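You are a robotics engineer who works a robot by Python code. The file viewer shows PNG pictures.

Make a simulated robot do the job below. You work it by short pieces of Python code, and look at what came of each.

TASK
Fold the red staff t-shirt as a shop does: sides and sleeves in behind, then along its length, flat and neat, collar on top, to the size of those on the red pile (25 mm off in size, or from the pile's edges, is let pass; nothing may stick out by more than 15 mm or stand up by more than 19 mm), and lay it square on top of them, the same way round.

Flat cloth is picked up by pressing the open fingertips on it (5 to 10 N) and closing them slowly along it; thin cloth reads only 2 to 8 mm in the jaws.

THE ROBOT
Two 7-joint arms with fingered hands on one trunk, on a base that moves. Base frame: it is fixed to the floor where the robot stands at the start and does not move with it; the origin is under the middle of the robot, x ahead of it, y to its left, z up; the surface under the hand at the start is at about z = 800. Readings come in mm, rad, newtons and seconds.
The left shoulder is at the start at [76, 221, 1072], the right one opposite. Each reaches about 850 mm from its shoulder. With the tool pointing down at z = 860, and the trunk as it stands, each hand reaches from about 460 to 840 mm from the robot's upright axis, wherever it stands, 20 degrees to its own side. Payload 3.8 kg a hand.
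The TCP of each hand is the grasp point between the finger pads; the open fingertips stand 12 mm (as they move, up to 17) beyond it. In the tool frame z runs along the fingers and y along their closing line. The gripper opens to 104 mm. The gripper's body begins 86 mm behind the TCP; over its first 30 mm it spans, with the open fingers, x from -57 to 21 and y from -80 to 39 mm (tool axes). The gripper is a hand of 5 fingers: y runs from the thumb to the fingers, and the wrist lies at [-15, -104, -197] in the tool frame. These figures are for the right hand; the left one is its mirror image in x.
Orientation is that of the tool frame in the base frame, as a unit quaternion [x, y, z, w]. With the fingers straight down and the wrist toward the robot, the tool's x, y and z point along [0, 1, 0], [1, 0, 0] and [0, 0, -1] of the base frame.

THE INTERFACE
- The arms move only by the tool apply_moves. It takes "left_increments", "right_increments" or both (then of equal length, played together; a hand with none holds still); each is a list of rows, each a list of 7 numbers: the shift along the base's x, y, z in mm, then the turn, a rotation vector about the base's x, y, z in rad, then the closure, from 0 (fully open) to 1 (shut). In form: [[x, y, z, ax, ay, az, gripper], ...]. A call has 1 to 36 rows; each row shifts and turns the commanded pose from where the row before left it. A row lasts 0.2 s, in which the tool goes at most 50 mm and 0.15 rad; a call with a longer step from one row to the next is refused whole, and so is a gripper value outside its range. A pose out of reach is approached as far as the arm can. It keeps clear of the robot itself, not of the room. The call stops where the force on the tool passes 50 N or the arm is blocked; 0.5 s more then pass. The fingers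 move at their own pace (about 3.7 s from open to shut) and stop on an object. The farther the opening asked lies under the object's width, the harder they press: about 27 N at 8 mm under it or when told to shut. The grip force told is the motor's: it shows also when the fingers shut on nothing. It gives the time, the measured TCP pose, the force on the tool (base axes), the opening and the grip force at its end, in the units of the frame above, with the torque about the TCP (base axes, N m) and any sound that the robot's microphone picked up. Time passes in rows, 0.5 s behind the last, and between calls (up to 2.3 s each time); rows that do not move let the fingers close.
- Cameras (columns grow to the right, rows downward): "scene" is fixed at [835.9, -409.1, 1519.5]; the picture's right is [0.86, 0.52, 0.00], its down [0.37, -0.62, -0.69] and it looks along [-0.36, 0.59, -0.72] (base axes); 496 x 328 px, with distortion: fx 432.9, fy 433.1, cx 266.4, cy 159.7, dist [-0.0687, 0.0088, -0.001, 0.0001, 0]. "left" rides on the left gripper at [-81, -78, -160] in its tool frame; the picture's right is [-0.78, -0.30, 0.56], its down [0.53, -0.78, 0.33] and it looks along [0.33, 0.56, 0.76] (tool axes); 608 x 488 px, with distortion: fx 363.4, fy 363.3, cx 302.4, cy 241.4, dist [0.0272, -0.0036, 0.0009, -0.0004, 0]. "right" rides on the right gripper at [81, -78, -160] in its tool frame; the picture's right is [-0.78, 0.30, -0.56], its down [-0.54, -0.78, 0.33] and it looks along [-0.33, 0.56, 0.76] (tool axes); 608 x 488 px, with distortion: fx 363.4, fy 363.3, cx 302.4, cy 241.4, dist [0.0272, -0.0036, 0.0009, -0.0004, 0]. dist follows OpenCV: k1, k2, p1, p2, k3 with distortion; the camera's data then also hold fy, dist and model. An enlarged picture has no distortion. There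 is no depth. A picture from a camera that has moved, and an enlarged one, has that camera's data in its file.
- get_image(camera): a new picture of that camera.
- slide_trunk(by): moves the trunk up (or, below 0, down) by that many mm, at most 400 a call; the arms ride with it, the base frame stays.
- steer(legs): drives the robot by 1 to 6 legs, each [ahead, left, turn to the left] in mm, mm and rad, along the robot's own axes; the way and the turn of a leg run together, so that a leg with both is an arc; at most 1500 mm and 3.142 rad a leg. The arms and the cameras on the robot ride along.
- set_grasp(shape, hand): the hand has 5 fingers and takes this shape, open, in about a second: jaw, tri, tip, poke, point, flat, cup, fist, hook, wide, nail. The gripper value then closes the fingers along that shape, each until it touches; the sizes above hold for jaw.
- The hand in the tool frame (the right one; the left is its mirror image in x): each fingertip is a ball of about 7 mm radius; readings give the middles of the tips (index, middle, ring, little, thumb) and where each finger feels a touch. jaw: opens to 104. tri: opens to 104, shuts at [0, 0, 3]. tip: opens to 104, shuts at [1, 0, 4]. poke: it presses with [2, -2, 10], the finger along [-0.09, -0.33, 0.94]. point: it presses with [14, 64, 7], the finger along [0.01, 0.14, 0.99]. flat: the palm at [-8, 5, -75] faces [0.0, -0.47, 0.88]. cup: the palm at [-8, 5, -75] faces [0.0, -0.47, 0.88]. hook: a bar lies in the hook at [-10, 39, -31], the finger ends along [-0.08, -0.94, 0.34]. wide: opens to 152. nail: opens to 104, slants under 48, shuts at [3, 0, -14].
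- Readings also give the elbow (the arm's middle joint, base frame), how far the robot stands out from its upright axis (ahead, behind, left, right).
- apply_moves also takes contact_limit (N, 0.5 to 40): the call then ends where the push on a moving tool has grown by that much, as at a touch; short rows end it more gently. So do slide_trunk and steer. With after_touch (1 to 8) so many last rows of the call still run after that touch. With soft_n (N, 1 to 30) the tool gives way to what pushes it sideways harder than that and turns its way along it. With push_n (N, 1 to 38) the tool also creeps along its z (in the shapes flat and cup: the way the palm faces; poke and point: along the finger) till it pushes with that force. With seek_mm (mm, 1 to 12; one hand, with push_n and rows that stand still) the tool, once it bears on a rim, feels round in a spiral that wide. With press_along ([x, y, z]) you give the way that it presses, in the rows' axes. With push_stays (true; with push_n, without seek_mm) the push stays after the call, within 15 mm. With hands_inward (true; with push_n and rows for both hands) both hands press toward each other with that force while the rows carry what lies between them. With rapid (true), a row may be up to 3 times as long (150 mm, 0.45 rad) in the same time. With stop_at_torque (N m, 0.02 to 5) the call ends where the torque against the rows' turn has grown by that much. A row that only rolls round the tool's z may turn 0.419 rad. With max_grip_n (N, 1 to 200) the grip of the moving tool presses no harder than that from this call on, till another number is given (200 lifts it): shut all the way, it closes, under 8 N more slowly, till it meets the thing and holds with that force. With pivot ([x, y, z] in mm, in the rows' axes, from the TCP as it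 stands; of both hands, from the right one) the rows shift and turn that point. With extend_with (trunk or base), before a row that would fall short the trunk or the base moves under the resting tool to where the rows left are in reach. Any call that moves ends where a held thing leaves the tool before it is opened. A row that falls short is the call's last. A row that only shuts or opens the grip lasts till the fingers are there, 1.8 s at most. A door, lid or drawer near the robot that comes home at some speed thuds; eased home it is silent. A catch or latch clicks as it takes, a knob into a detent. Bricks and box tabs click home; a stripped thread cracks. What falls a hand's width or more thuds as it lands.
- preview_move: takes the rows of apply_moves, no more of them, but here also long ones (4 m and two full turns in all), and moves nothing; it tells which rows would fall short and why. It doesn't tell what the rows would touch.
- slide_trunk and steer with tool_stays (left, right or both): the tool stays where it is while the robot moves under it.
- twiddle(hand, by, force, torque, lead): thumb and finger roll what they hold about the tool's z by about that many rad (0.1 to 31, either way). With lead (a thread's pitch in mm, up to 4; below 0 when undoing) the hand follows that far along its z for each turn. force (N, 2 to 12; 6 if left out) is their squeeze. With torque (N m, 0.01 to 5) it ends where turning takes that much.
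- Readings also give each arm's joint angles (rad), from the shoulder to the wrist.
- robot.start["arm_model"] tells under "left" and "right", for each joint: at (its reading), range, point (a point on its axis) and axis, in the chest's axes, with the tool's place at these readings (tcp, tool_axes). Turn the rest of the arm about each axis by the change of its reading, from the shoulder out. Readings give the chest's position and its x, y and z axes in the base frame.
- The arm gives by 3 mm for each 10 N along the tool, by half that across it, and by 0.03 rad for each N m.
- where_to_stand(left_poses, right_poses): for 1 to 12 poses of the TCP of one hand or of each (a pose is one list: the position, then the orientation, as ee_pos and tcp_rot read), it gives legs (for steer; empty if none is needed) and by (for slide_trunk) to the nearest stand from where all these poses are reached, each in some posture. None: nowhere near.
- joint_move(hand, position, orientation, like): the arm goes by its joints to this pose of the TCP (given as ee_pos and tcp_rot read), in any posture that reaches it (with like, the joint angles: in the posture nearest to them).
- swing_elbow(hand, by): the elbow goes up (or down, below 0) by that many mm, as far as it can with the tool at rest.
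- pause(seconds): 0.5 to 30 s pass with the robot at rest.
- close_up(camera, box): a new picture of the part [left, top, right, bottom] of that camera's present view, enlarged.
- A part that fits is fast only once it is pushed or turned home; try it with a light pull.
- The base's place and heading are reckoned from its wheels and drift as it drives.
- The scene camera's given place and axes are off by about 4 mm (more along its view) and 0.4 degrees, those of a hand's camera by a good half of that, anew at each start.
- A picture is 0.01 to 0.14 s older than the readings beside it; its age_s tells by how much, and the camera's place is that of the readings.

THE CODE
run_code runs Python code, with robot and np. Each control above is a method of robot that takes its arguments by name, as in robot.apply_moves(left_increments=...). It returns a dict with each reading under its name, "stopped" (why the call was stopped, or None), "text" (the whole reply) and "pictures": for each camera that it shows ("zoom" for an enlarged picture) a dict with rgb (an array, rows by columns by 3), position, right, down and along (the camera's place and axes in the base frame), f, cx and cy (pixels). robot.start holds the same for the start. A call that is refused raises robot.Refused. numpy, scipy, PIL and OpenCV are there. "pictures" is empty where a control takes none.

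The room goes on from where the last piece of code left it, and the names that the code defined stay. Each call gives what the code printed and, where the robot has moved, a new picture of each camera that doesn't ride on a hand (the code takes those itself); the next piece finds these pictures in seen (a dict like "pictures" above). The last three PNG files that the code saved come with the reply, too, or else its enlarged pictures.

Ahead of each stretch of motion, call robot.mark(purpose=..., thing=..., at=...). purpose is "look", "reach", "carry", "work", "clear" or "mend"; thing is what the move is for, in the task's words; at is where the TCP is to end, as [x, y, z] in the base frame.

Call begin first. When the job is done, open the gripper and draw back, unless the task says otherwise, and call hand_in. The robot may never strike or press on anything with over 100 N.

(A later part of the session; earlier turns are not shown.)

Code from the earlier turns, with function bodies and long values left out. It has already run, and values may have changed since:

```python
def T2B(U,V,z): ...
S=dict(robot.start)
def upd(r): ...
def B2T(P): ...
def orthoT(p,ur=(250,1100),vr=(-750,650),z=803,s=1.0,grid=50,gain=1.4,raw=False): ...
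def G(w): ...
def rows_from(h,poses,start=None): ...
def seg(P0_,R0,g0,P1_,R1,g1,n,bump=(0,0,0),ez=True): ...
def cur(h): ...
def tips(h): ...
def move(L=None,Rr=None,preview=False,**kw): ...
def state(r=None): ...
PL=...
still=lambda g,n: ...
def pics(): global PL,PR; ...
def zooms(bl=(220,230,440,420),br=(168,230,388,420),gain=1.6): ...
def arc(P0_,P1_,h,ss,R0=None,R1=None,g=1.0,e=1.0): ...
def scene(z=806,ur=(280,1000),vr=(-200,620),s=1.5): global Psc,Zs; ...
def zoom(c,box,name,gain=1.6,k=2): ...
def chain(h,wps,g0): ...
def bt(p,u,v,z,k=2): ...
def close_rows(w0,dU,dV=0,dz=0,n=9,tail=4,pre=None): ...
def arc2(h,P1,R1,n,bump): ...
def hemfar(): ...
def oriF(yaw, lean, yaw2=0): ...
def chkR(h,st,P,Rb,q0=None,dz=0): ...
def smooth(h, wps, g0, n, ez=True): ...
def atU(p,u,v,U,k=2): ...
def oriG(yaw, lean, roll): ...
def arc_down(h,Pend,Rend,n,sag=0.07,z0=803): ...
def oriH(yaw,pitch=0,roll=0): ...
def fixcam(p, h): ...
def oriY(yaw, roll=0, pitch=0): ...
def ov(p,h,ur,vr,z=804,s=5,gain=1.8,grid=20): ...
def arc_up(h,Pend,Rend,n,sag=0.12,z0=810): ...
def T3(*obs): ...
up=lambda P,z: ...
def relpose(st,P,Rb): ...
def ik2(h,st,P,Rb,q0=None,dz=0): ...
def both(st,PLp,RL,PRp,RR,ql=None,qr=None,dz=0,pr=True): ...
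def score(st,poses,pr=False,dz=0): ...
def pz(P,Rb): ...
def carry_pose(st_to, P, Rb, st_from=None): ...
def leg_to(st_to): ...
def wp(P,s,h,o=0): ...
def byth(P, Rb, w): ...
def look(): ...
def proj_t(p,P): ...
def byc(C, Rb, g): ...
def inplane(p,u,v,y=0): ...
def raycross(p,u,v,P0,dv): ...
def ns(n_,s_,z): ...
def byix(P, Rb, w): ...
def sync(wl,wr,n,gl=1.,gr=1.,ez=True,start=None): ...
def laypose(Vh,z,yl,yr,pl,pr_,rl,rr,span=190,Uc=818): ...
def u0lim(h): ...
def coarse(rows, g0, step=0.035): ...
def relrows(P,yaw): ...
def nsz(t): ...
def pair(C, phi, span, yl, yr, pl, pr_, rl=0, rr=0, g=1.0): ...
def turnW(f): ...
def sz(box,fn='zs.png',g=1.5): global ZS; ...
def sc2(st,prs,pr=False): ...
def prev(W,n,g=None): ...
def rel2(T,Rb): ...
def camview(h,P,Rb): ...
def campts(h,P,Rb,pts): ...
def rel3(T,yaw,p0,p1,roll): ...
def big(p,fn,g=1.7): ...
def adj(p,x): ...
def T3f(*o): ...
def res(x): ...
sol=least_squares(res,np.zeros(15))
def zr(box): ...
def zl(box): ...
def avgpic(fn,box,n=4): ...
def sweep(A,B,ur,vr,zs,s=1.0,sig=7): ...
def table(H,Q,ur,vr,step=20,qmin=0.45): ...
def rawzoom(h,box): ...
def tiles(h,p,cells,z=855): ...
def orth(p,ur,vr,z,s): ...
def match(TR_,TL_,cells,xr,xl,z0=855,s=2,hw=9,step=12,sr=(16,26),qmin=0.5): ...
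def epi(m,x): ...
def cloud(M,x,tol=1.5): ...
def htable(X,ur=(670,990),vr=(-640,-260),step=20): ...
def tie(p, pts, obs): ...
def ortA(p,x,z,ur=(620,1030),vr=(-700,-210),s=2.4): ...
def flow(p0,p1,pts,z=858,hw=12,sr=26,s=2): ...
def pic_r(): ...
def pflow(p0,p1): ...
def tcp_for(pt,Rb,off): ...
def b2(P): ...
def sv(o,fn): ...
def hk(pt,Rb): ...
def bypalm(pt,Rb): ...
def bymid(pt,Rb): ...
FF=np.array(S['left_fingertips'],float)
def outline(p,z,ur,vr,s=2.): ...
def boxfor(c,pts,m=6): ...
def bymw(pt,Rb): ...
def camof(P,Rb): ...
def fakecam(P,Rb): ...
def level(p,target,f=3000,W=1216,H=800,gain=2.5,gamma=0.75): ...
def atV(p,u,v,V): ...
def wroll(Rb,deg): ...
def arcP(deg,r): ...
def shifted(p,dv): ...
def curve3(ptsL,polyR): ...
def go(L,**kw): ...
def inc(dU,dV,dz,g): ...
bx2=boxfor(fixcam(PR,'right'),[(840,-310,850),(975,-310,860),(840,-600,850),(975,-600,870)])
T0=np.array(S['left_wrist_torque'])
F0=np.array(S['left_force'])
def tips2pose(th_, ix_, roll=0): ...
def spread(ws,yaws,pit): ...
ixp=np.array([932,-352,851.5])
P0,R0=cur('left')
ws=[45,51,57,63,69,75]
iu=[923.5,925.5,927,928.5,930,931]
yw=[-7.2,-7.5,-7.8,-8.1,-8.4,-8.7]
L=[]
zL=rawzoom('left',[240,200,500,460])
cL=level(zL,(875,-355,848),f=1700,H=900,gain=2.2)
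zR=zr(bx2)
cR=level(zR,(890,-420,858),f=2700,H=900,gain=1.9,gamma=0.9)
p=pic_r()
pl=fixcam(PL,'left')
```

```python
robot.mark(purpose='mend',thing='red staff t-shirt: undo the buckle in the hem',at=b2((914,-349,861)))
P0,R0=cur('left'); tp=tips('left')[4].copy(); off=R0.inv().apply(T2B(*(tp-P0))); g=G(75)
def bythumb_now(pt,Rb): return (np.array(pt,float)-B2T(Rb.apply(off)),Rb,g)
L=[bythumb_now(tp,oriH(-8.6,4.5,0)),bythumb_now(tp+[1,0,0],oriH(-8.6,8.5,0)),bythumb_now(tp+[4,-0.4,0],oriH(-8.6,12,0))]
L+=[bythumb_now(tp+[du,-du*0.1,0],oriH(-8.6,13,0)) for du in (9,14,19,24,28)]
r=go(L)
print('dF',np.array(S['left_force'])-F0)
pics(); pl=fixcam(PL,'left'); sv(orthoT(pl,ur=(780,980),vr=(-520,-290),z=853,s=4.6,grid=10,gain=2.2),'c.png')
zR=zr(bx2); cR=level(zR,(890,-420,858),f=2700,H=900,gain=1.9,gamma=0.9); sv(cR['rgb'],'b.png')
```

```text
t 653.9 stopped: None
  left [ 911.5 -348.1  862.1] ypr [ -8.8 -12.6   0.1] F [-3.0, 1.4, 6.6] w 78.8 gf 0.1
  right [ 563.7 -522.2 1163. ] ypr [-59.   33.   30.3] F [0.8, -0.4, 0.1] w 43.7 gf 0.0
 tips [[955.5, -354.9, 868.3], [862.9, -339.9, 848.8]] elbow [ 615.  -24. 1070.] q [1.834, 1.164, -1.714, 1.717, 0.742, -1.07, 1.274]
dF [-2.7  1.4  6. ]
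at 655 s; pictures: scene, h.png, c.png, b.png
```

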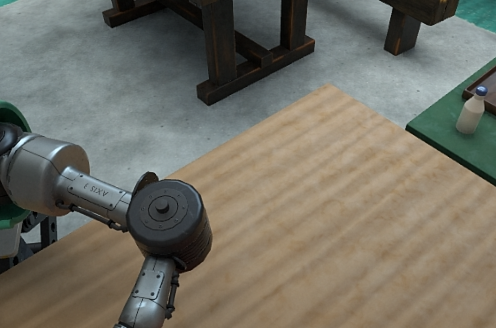

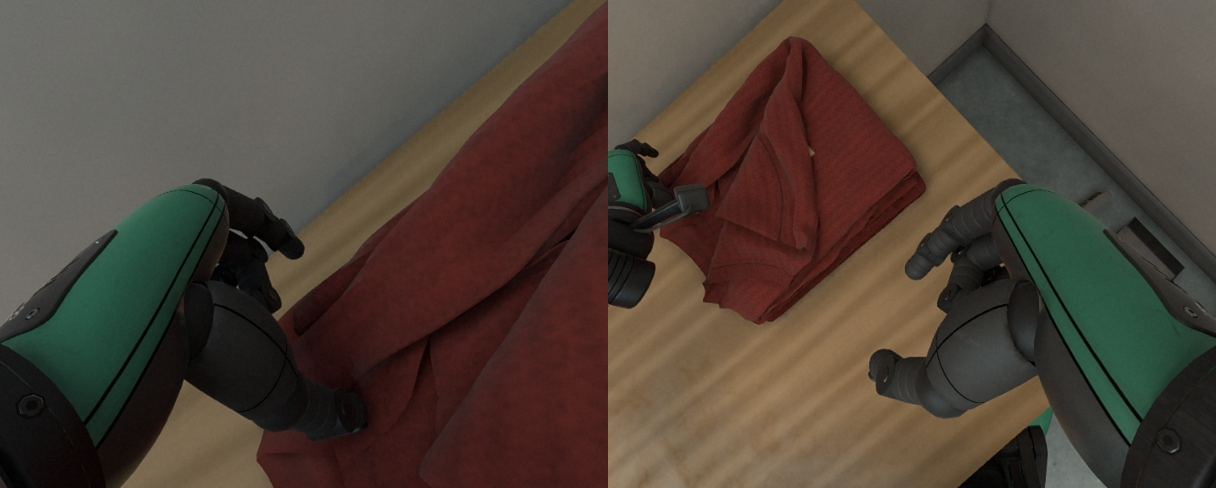

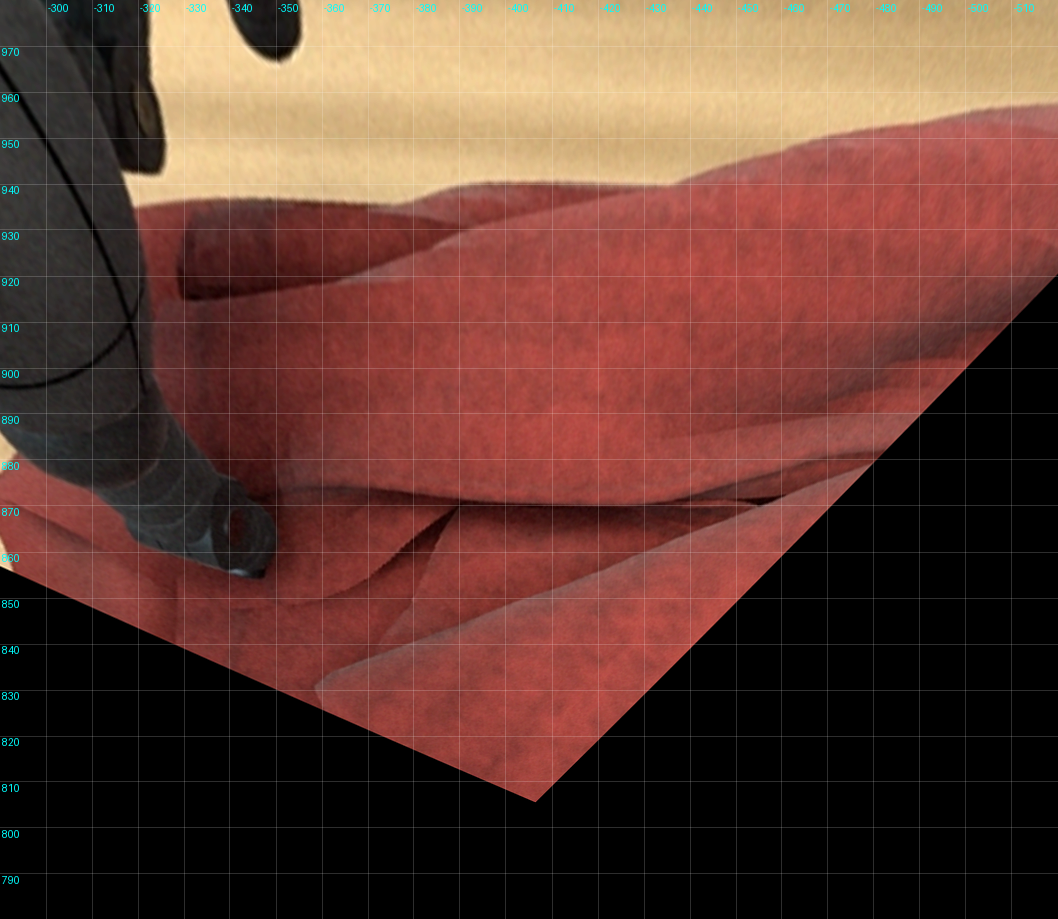

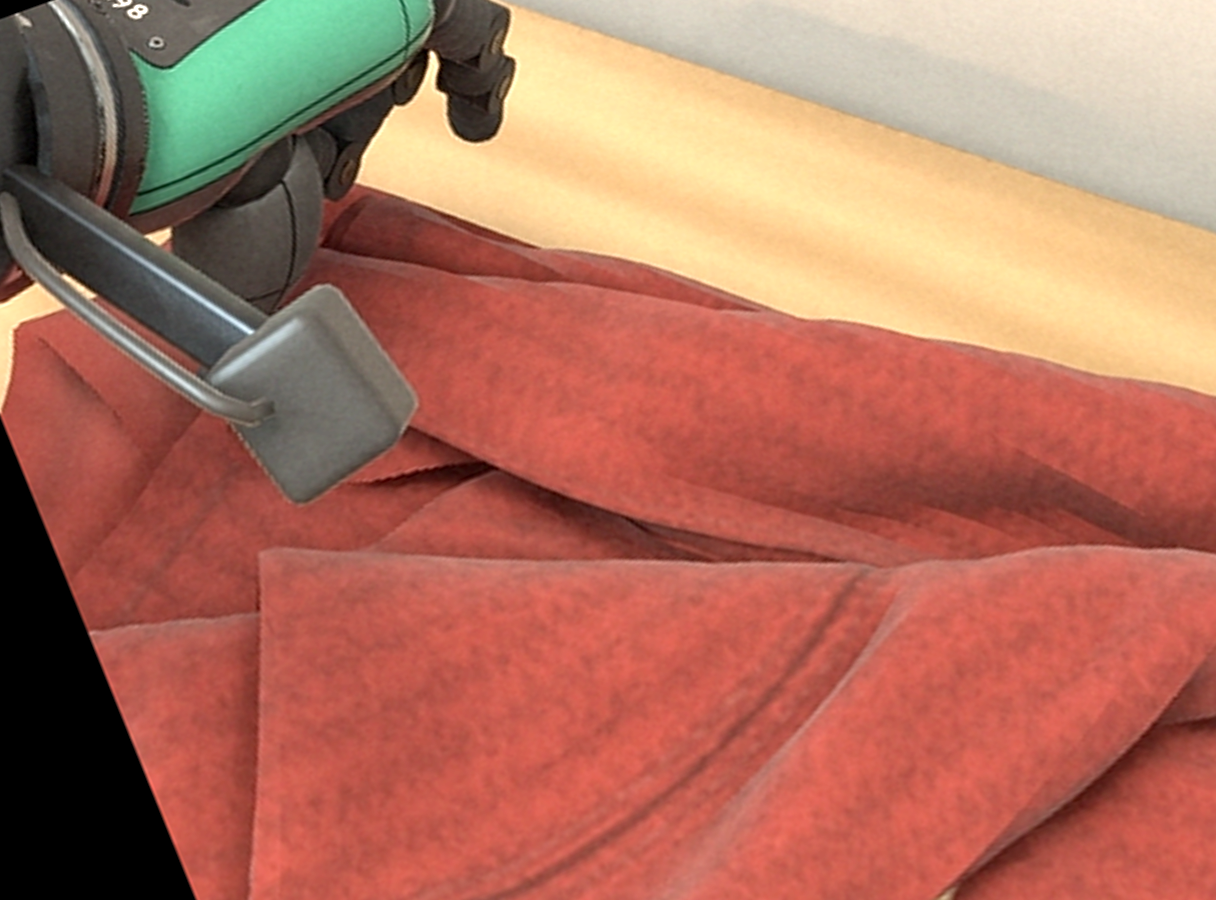

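```python
robot.mark(purpose='mend',thing='red staff t-shirt: smooth the far fold outward',at=b2((918,-343,862)))
Rk=oriH(-8,-16,0)
w1=byth((861,-339,866),oriH(-8.6,8,0),75)
w2=byix((934,-349,880),oriH(-8,-4,0),56)
w3=byix((925,-347,868),Rk,45)
L=smooth('left',[w1,w2,w3],G(75),11)
r=go(L)
F0=np.array(S['left_force'])
ixo=cur('left')[1].inv().apply(T2B(*(tips('left')[0]-cur('left')[0])))
def byix_now(pt,Rb,g): return (np.array(pt,float)-B2T(Rb.apply(ixo)),Rb,g)
if r:
    r=go([byix_now((925,-347,z),Rk,G(45)) for z in (862,857,853,850,847,844)],contact_limit=2.5)
    print('dF',np.array(S['left_force'])-F0)
    pics(); pl=fixcam(PL,'left'); sv(orthoT(pl,ur=(800,990),vr=(-520,-290),z=850,s=4.6,grid=10,gain=2.4),'c.png')
```

```text
t 658.2 stopped: None
  left [ 899.8 -343.5  876.1] ypr [-7.9 15.7 -0.1] F [-0.4, 0.8, 0.8] w 45.7 gf 0.0
  right [ 565.  -522.5 1162.4] ypr [-59.   33.   30.1] F [0.8, -0.1, -0.1] w 43.7 gf 0.0
 tips [[926.3, -347.2, 864.5], [870.2, -339.1, 882.1]] elbow [ 634.  -77. 1082.] q [1.874, 0.969, -1.602, 1.288, 1.335, -1.346, 0.813]
t 660.2 stopped: stopped in row 6 (left hand): the force on the tool changed by as much as was asked; the commanded pose now lies on the row's line, as far along as the tool got
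  left [ 899.3 -343.4  860.4] ypr [-8.  15.4 -0.1] F [-0.2, 0.5, 3.4] w 43.4 gf 0.1
  right [ 564.5 -522.4 1162.5] ypr [-59.   33.   30.1] F [0.7, 0.0, 0.1] w 43.7 gf 0.1
 tips [[925.9, -347.1, 849.0], [869.7, -338.9, 866.3]] elbow [ 634.  -76. 1080.] q [1.866, 0.974, -1.641, 1.297, 1.335, -1.299, 0.829]
dF [ 0.2 -0.3  2.6]
at 660 s; pictures: scene, h.png, c.png
```

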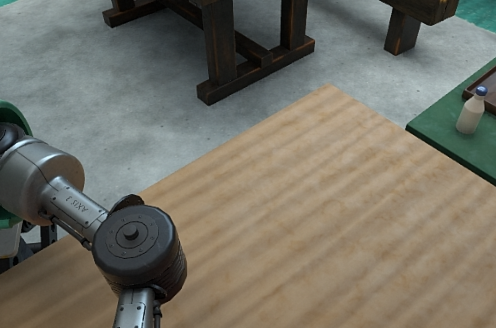

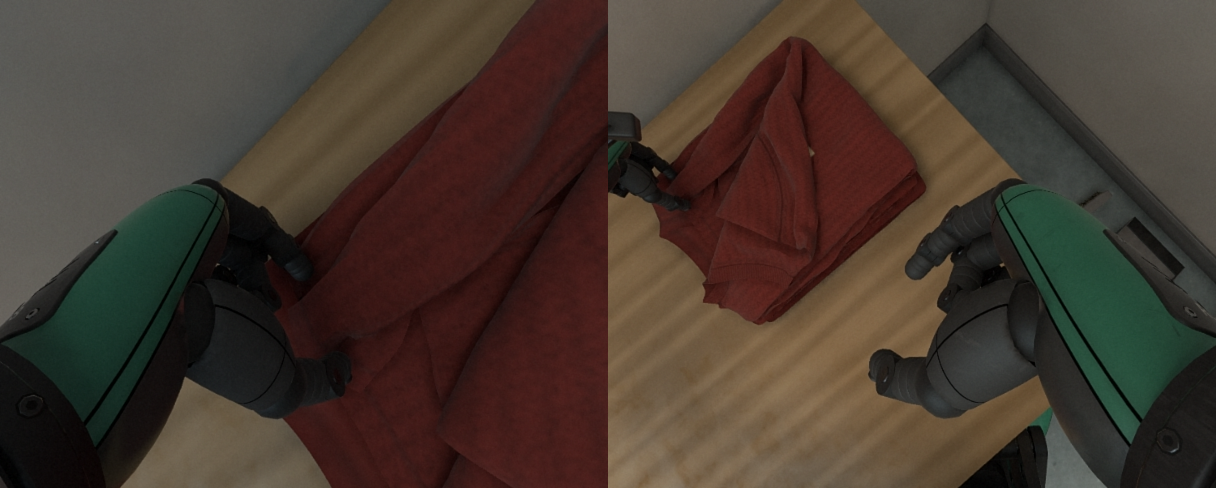

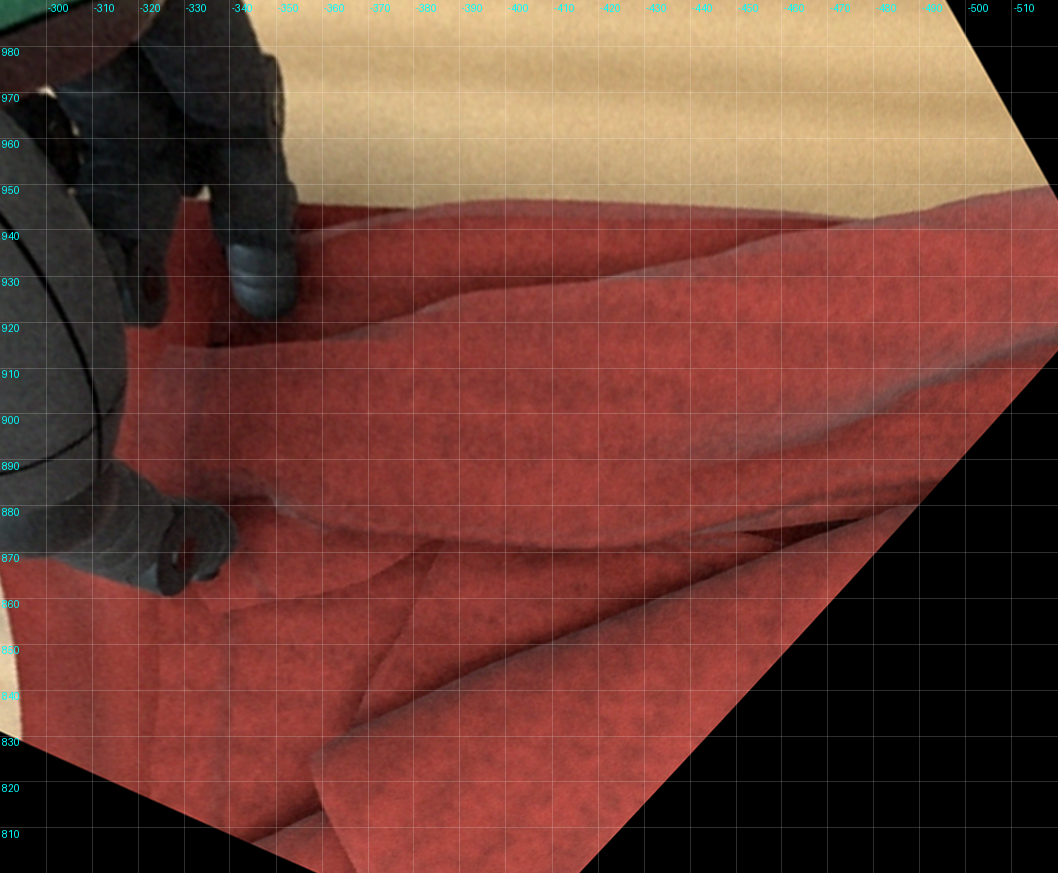

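```python
rows=[inc(2,0,0.3,G(45))]+[inc(4,0,0,G(45))]*4
r=upd(robot.apply_moves(left_increments=rows)); state(r); print(tips('left')[[0,4]].round(1))
pics(); pl=fixcam(PL,'left'); sv(orthoT(pl,ur=(800,990),vr=(-520,-290),z=850,s=4.6,grid=10,gain=2.4),'c.png')
zR=zr(bx2); cR=level(zR,(890,-420,858),f=2700,H=900,gain=1.9,gamma=0.9); sv(cR['rgb'],'b.png')
print(FF)
```

```text
t 661.7 stopped: None
  left [ 916.7 -343.2  860.6] ypr [-7.9 15.6 -0.1] F [-1.1, 1.0, 1.6] w 45.2 gf 0.0
  right [ 564.7 -522.4 1162.5] ypr [-59.   33.   30.1] F [0.6, -0.2, 0.1] w 43.7 gf 0.1
[[ 944.3 -346.9  849.1]
 [ 887.1 -338.8  866.5]]
[[-10.4  94.7 -21.4]
 [ 11.5 105.8 -17.6]
 [ 31.7  98.4 -23.4]
 [ 54.7  76.  -36.3]
 [-40.7  56.9 -47. ]]
at 662 s; pictures: scene, h.png, c.png, b.png
```

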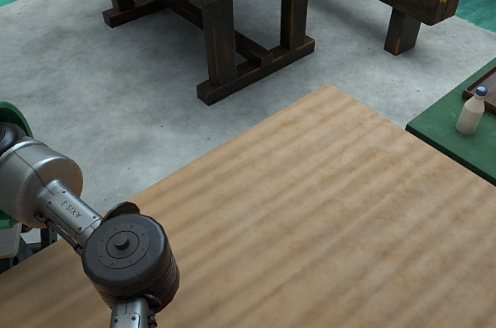

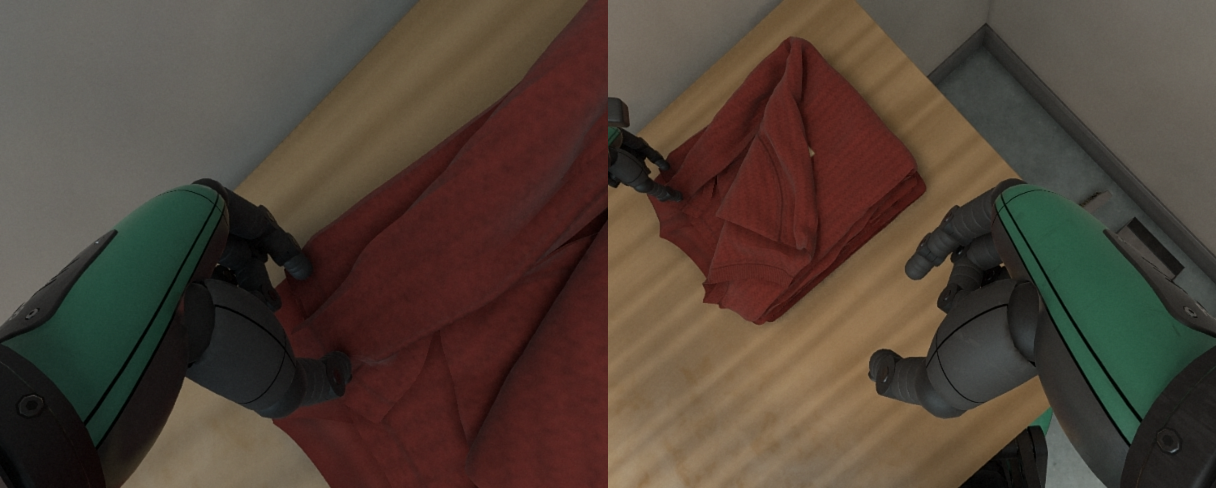

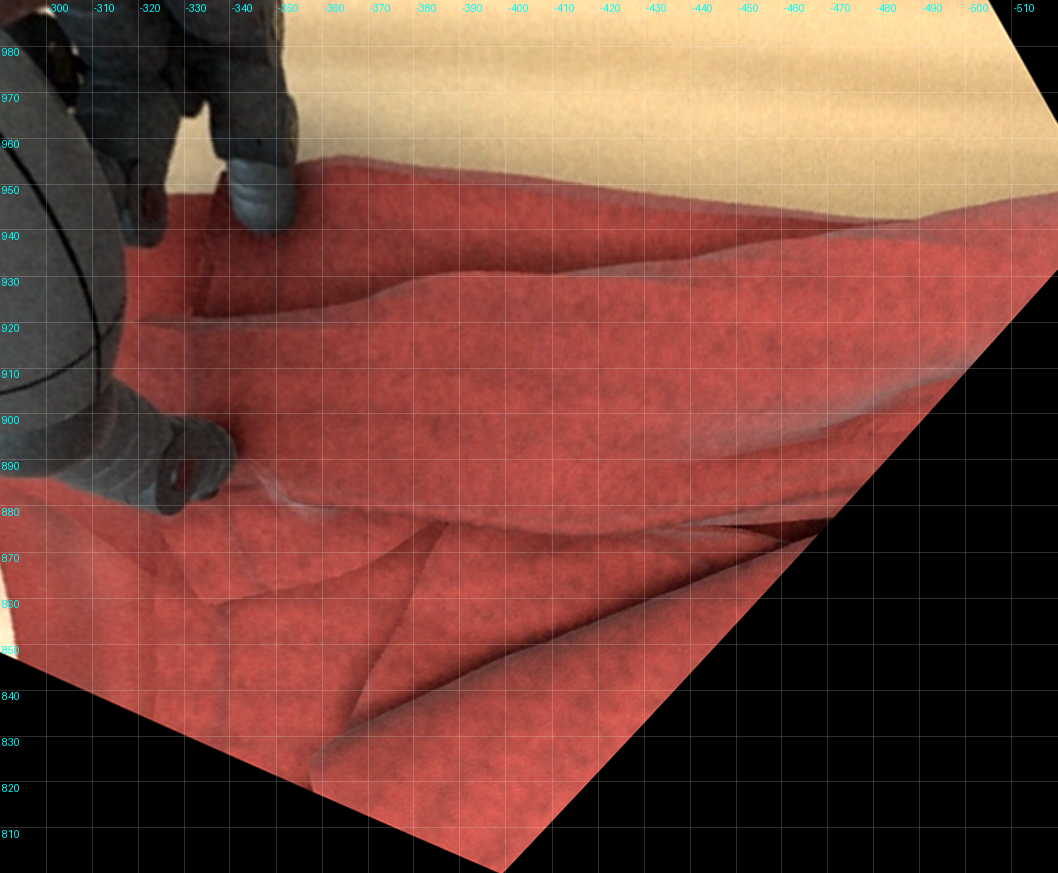

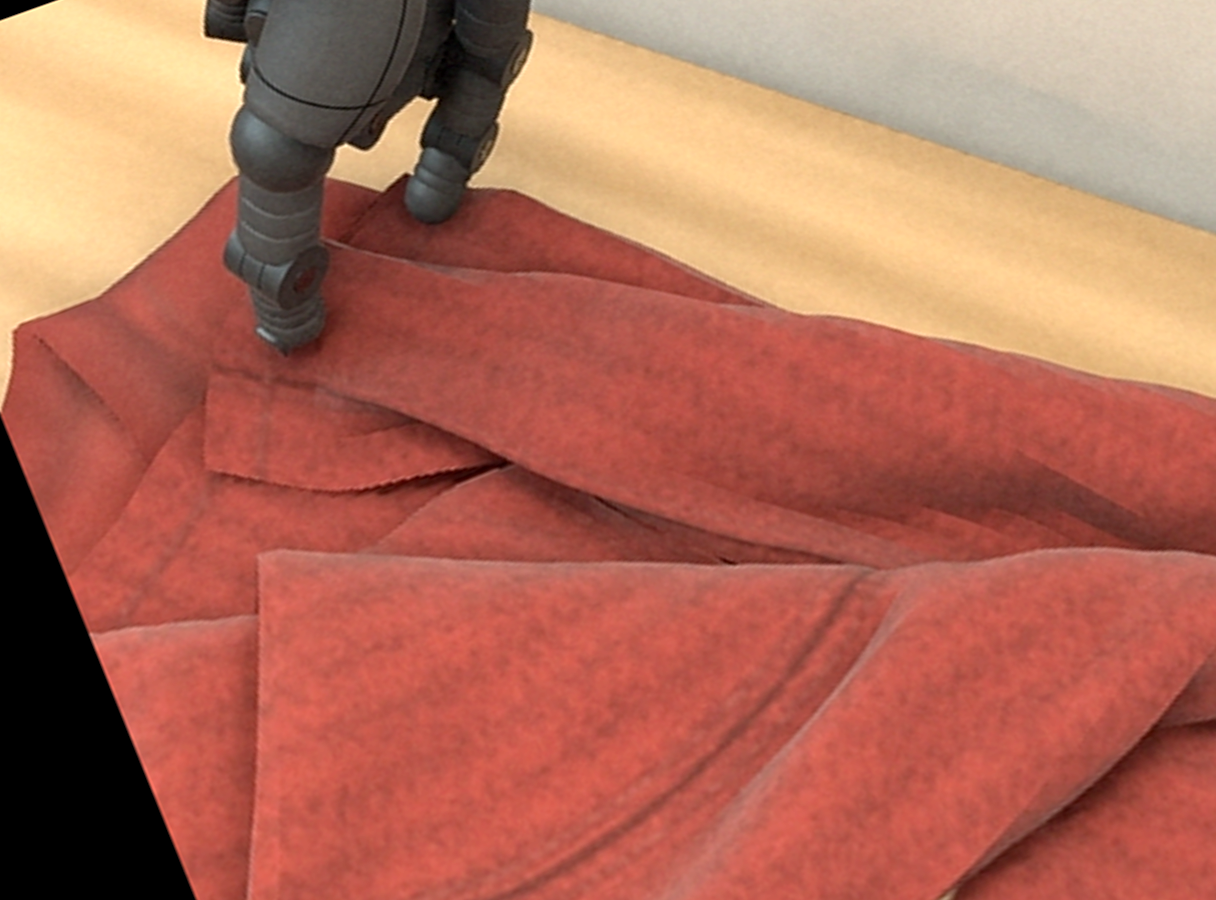

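```python
robot.mark(purpose='work',thing='red staff t-shirt: pat the far flap flat',at=b2(bymid((954,-555,857),oriH(-83,28,0))))
Rp=oriH(-83,28,0)
Pp=bymid((954,-555,857),Rp); print(Pp)
g=G(70)
w=[((917,-345,885),oriH(-12,-12,0),G(50)),((925,-400,910),oriH(-55,2,0),G(75)),(Pp+[0,12,112],Rp,0.0)]
L=smooth('left',w,G(45),18)
ext=[(Pp+[0,0,z],Rp,0.0) for z in (70,35,0)]
print(move(L+ext,preview=True)[:300])
```

```text
[ 932.20816007 -471.88306034  791.79003102]
every row is in reach
at 662 s; pictures: scene
```

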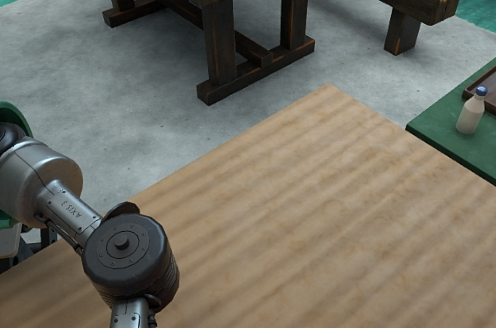

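```python
g=G(45)
w=[((917,-345,885),oriH(-12,-12,0),g),((925,-400,912),oriH(-55,2,0),g),(Pp+[0,6,120],Rp,g)]
L=smooth('left',w,g,18)
r=go(L)
if r:
    r=upd(robot.set_grasp(shape='flat',hand='left')); print(tips('left').round(1))
    L=smooth('left',[(Pp+[0,0,40],Rp,0.0)],0.0,5)
    r=go(L); F0=np.array(S['left_force'])
    L=[(Pp+[0,0,z],Rp,0.0) for z in (30,22,15,10,6,3,0,-3)]
    r=go(L,contact_limit=6); print(tips('left').round(1))
    zR=zr(bx2); cR=level(zR,(900,-450,858),f=2700,H=900,gain=1.9,gamma=0.9); sv(cR['rgb'],'b.png')
    pics(); big(PL,'a.png',2.2)
```

```text
t 665.7 stopped: None
  left [ 932.4 -465.7  911.4] ypr [-82.8 -27.9   0. ] F [-0.5, 0.8, 0.7] w 45.0 gf 0.0
  right [ 565.  -522.5 1162.4] ypr [-59.   33.   30.1] F [0.7, -0.5, 0.0] w 43.7 gf 0.1
 tips [[936.1, -493.6, 922.2], [929.5, -440.0, 895.2]] elbow [ 638. -118. 1022.] q [1.51, 0.805, -1.073, 0.86, 2.197, -0.965, -1.131]
[[ 931.4 -538.8  971.8]
 [ 952.5 -547.5  973.5]
 [ 973.4 -534.6  971.2]
 [ 993.9 -503.6  965.2]
 [ 888.6 -496.2  975.5]]
t 668.1 stopped: None
  left [ 932.  -471.8  831.4] ypr [-82.7 -27.8  -0.1] F [-0.5, 0.7, 0.6] w 0.0 gf 0.1
  right [ 565.  -522.5 1162.4] ypr [-59.   33.   30.1] F [1.1, -0.1, -0.1] w 43.7 gf 0.1
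 tips [[929.7, -546.6, 897.8], [894.4, -505.6, 899.3]] elbow [ 633. -136.  992.] q [1.401, 0.728, -1.07, 0.745, 2.276, -0.922, -1.309]
t 670.5 stopped: None
  left [ 932.3 -472.2  789.6] ypr [-82.9 -28.    0.2] F [-0.5, 0.5, 1.6] w 0.0 gf 0.0
  right [ 564.8 -522.4 1162.4] ypr [-59.   33.   30.1] F [1.0, 0.1, 0.2] w 43.7 gf 0.1
 tips [[929.5, -546.9, 856.3], [895.8, -504.6, 857.8]] elbow [ 628. -154.  975.] q [1.346, 0.653, -1.019, 0.62, 2.29, -0.937, -1.433]
[[ 929.5 -546.9  856.3]
 [ 954.2 -554.7  856.6]
 [ 974.  -542.5  857.9]
 [ 992.5 -513.6  858.3]
 [ 895.8 -504.6  857.8]]
at 671 s; pictures: scene, b.png, h.png, a.png
```

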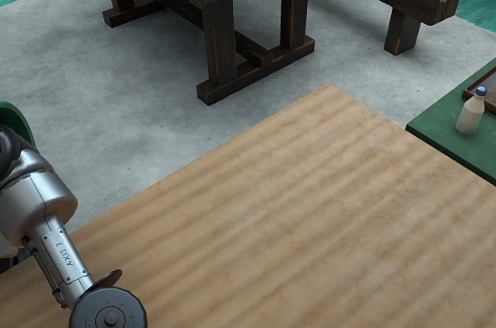

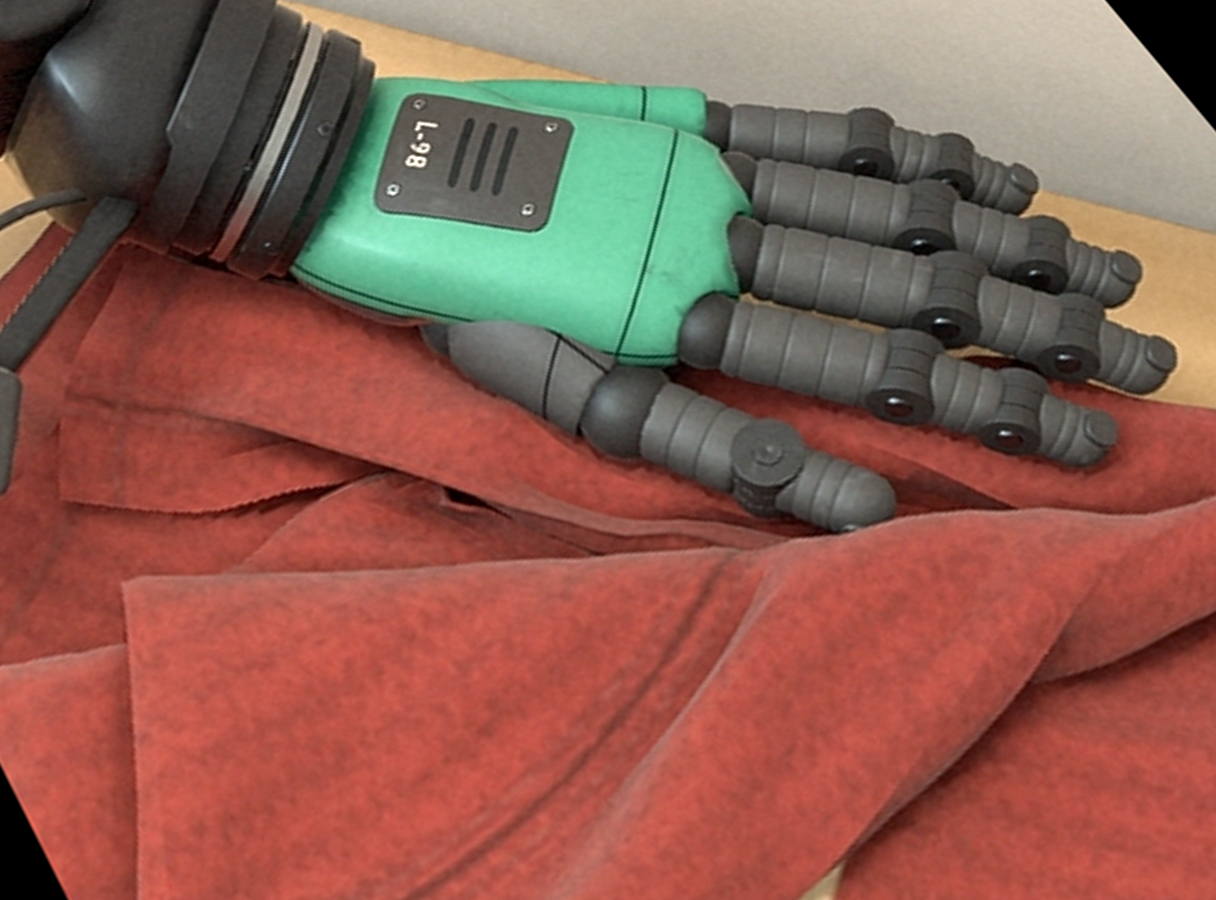

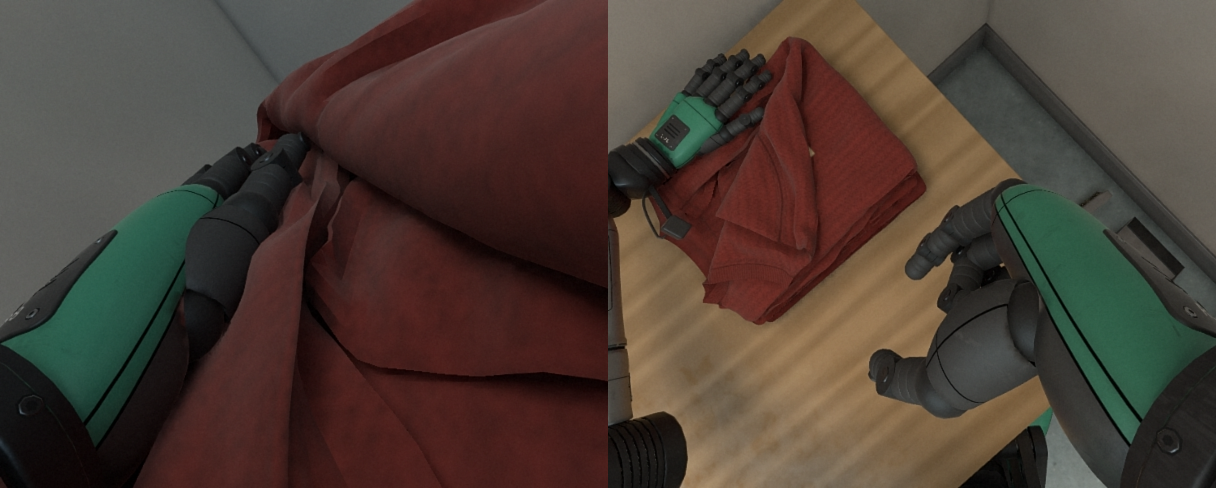

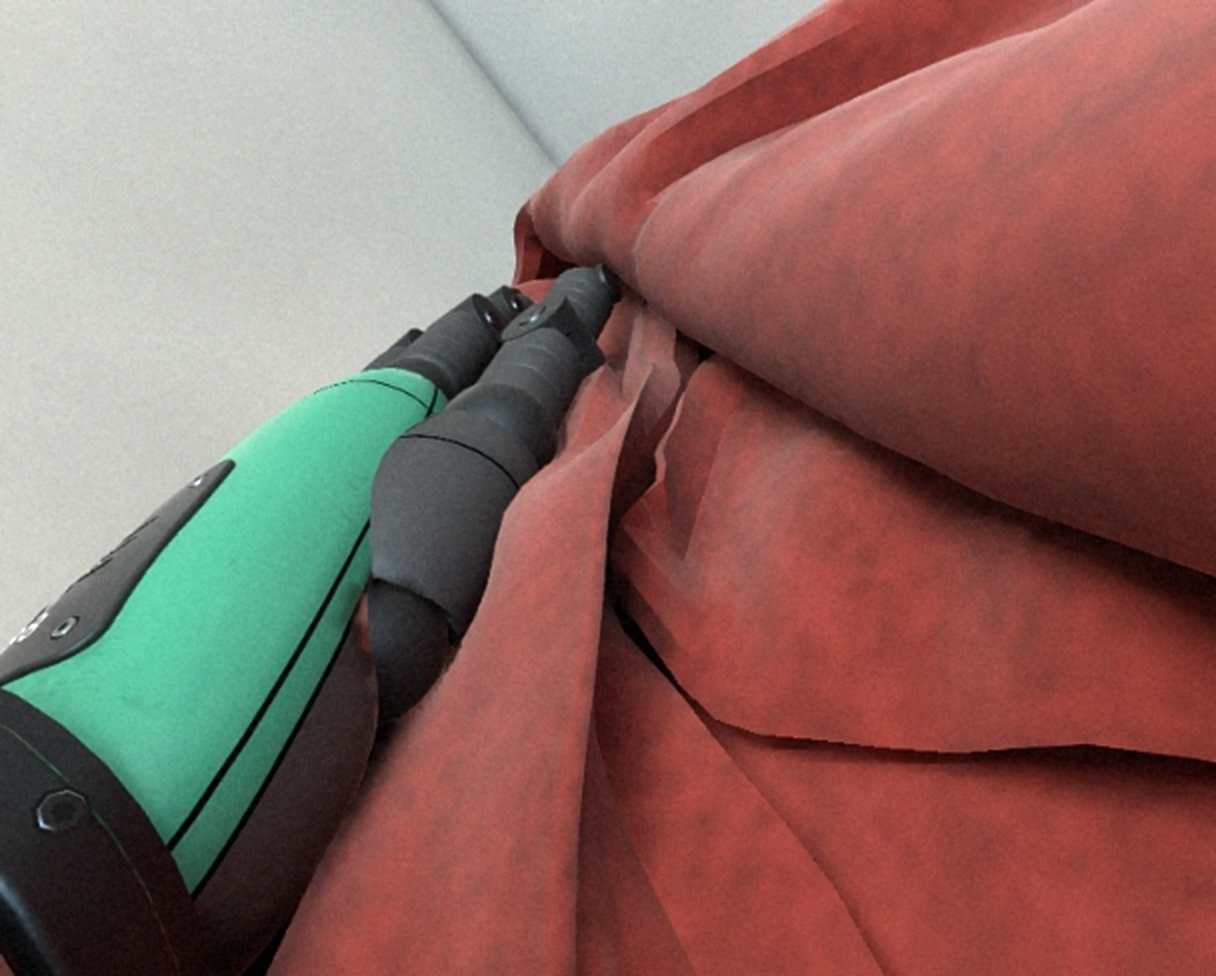

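```python
r=upd(robot.apply_moves(left_increments=[[0,0,0,0,0,0,0.0]]*6,push_n=8)); state(r); print(tips('left').round(1))
Pq=bymid((932,-425,855),oriH(-84,28,0)); Rq=oriH(-84,28,0)
robot.mark(purpose='work',thing='red staff t-shirt: pat the hem end of the far flap',at=b2(Pq))
P0=cur('left')[0]
L=smooth('left',[(P0+[0,2,26],Rp,0.0),((P0+Pq)/2+[0,0,42],Rq,0.0),(Pq+[0,0,32],Rq,0.0)],0.0,10)
r=go(L)
zR=zr(bx2); cR=level(zR,(900,-450,858),f=2700,H=900,gain=1.9,gamma=0.9); sv(cR['rgb'],'b.png')
pics(); big(PL,'a.png',2.2)
```

```text
t 672.3 stopped: None
  left [ 932.9 -471.8  781.1] ypr [-82.8 -28.1   0.2] F [-0.9, 1.1, 2.8] w 0.0 gf 0.1
  right [ 564.6 -522.4 1162.5] ypr [-59.   33.   30.1] F [1.2, -0.1, 0.2] w 43.7 gf 0.1
[[ 930.7 -546.2  848.8]
 [ 955.  -554.1  848.2]
 [ 974.8 -541.9  849.5]
 [ 993.2 -512.9  849.9]
 [ 895.6 -505.5  849. ]]
t 675.0 stopped: None
  left [ 911.3 -341.9  820.7] ypr [-84.2 -28.2  -0.1] F [-0.8, 0.2, 0.7] w 95.9 gf 0.2
  right [ 565.  -522.4 1162.4] ypr [-59.   33.   30.1] F [1.0, 0.1, 0.2] w 43.7 gf 0.0
 tips [[907.2, -415.7, 887.8], [874.6, -374.0, 889.3]] elbow [606. -32. 988.] q [1.162, 1.068, -0.934, 1.018, 2.416, -1.004, -1.414]
at 675 s; pictures: scene, b.png, h.png, a.png
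```

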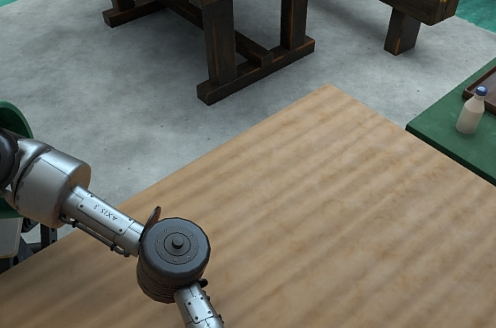

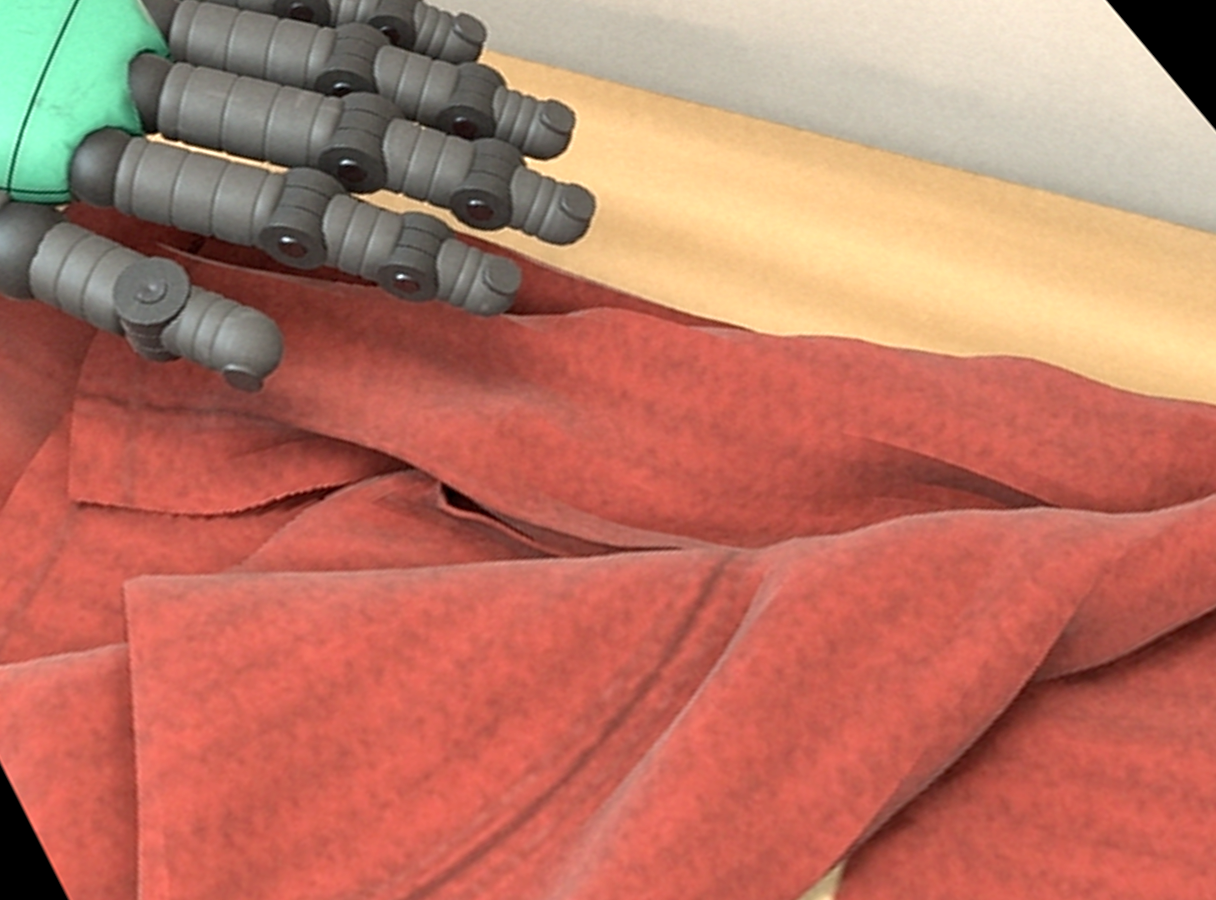

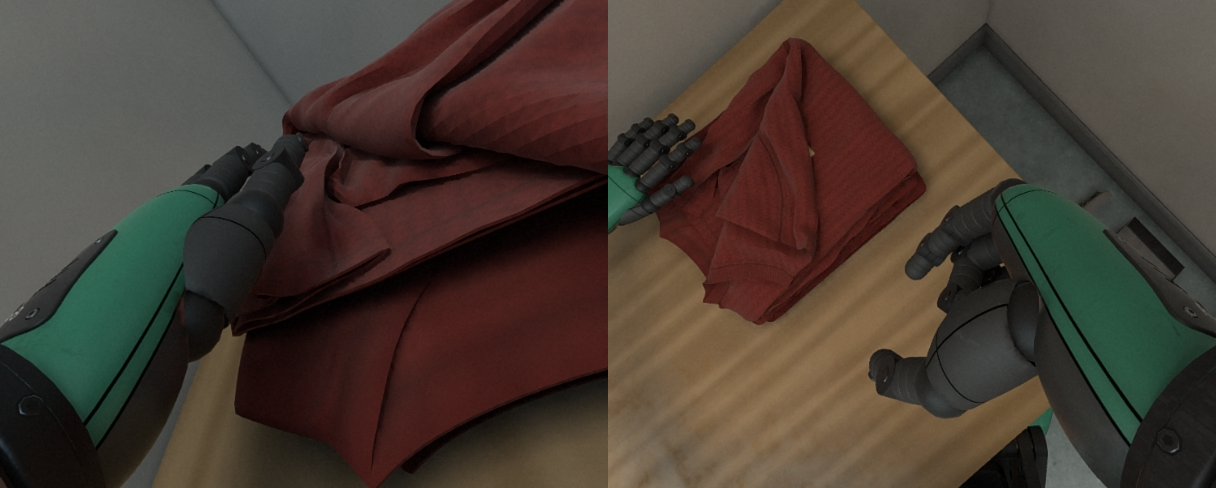

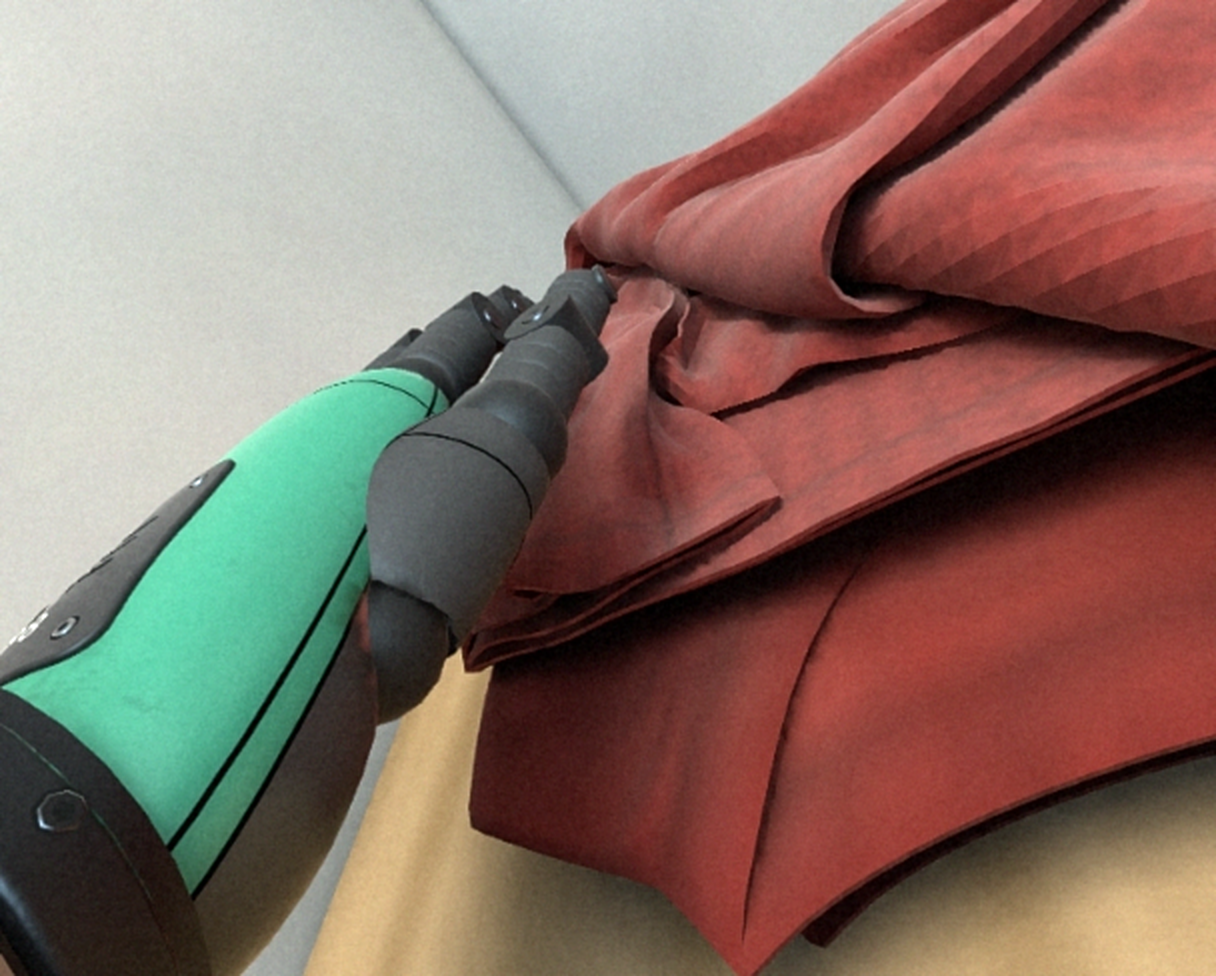

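```python
Pq=bymid((929,-440,855),Rq)
L=[(Pq+[0,0,z],Rq,0.0) for z in (22,12,4,0,-3,-6,-8,-10)]
r=go(L,contact_limit=7); print(tips('left').round(1))
r=upd(robot.apply_moves(left_increments=[[0,0,0,0,0,0,0.0]]*5,push_n=9)); state(r); print(tips('left').round(1))
zR=zr(bx2); cR=level(zR,(900,-450,858),f=2700,H=900,gain=1.9,gamma=0.9); sv(cR['rgb'],'b.png')
```

```text
t 677.9 stopped: None
  left [ 908.6 -356.2  780.8] ypr [-84.2 -28.2  -0.1] F [-0.8, 0.7, 2.4] w 95.9 gf 0.1
  right [ 564.7 -522.3 1162.5] ypr [-59.   33.   30.1] F [1.3, -0.3, 0.3] w 43.7 gf 0.0
 tips [[904.5, -430.0, 847.9], [871.8, -388.3, 849.4]] elbow [605. -48. 970.] q [1.108, 0.99, -0.913, 0.951, 2.41, -0.979, -1.484]
[[ 904.5 -430.   847.9]
 [ 928.6 -439.3  848. ]
 [ 948.9 -427.3  849.2]
 [ 968.  -398.7  849.4]
 [ 871.8 -388.3  849.4]]
t 679.4 stopped: None
  left [ 908.4 -356.2  778.3] ypr [-84.2 -28.2  -0.2] F [-1.2, 0.6, 7.6] w 95.9 gf 0.0
  right [ 563.9 -522.3 1162.5] ypr [-59.   33.   30.3] F [1.2, -0.1, 0.1] w 43.7 gf 0.0
[[ 906.  -429.4  846.6]
 [ 928.5 -439.2  845.5]
 [ 948.8 -427.2  846.6]
 [ 967.9 -398.7  846.8]
 [ 872.6 -388.   847.2]]
at 679 s; pictures: scene, b.png
```

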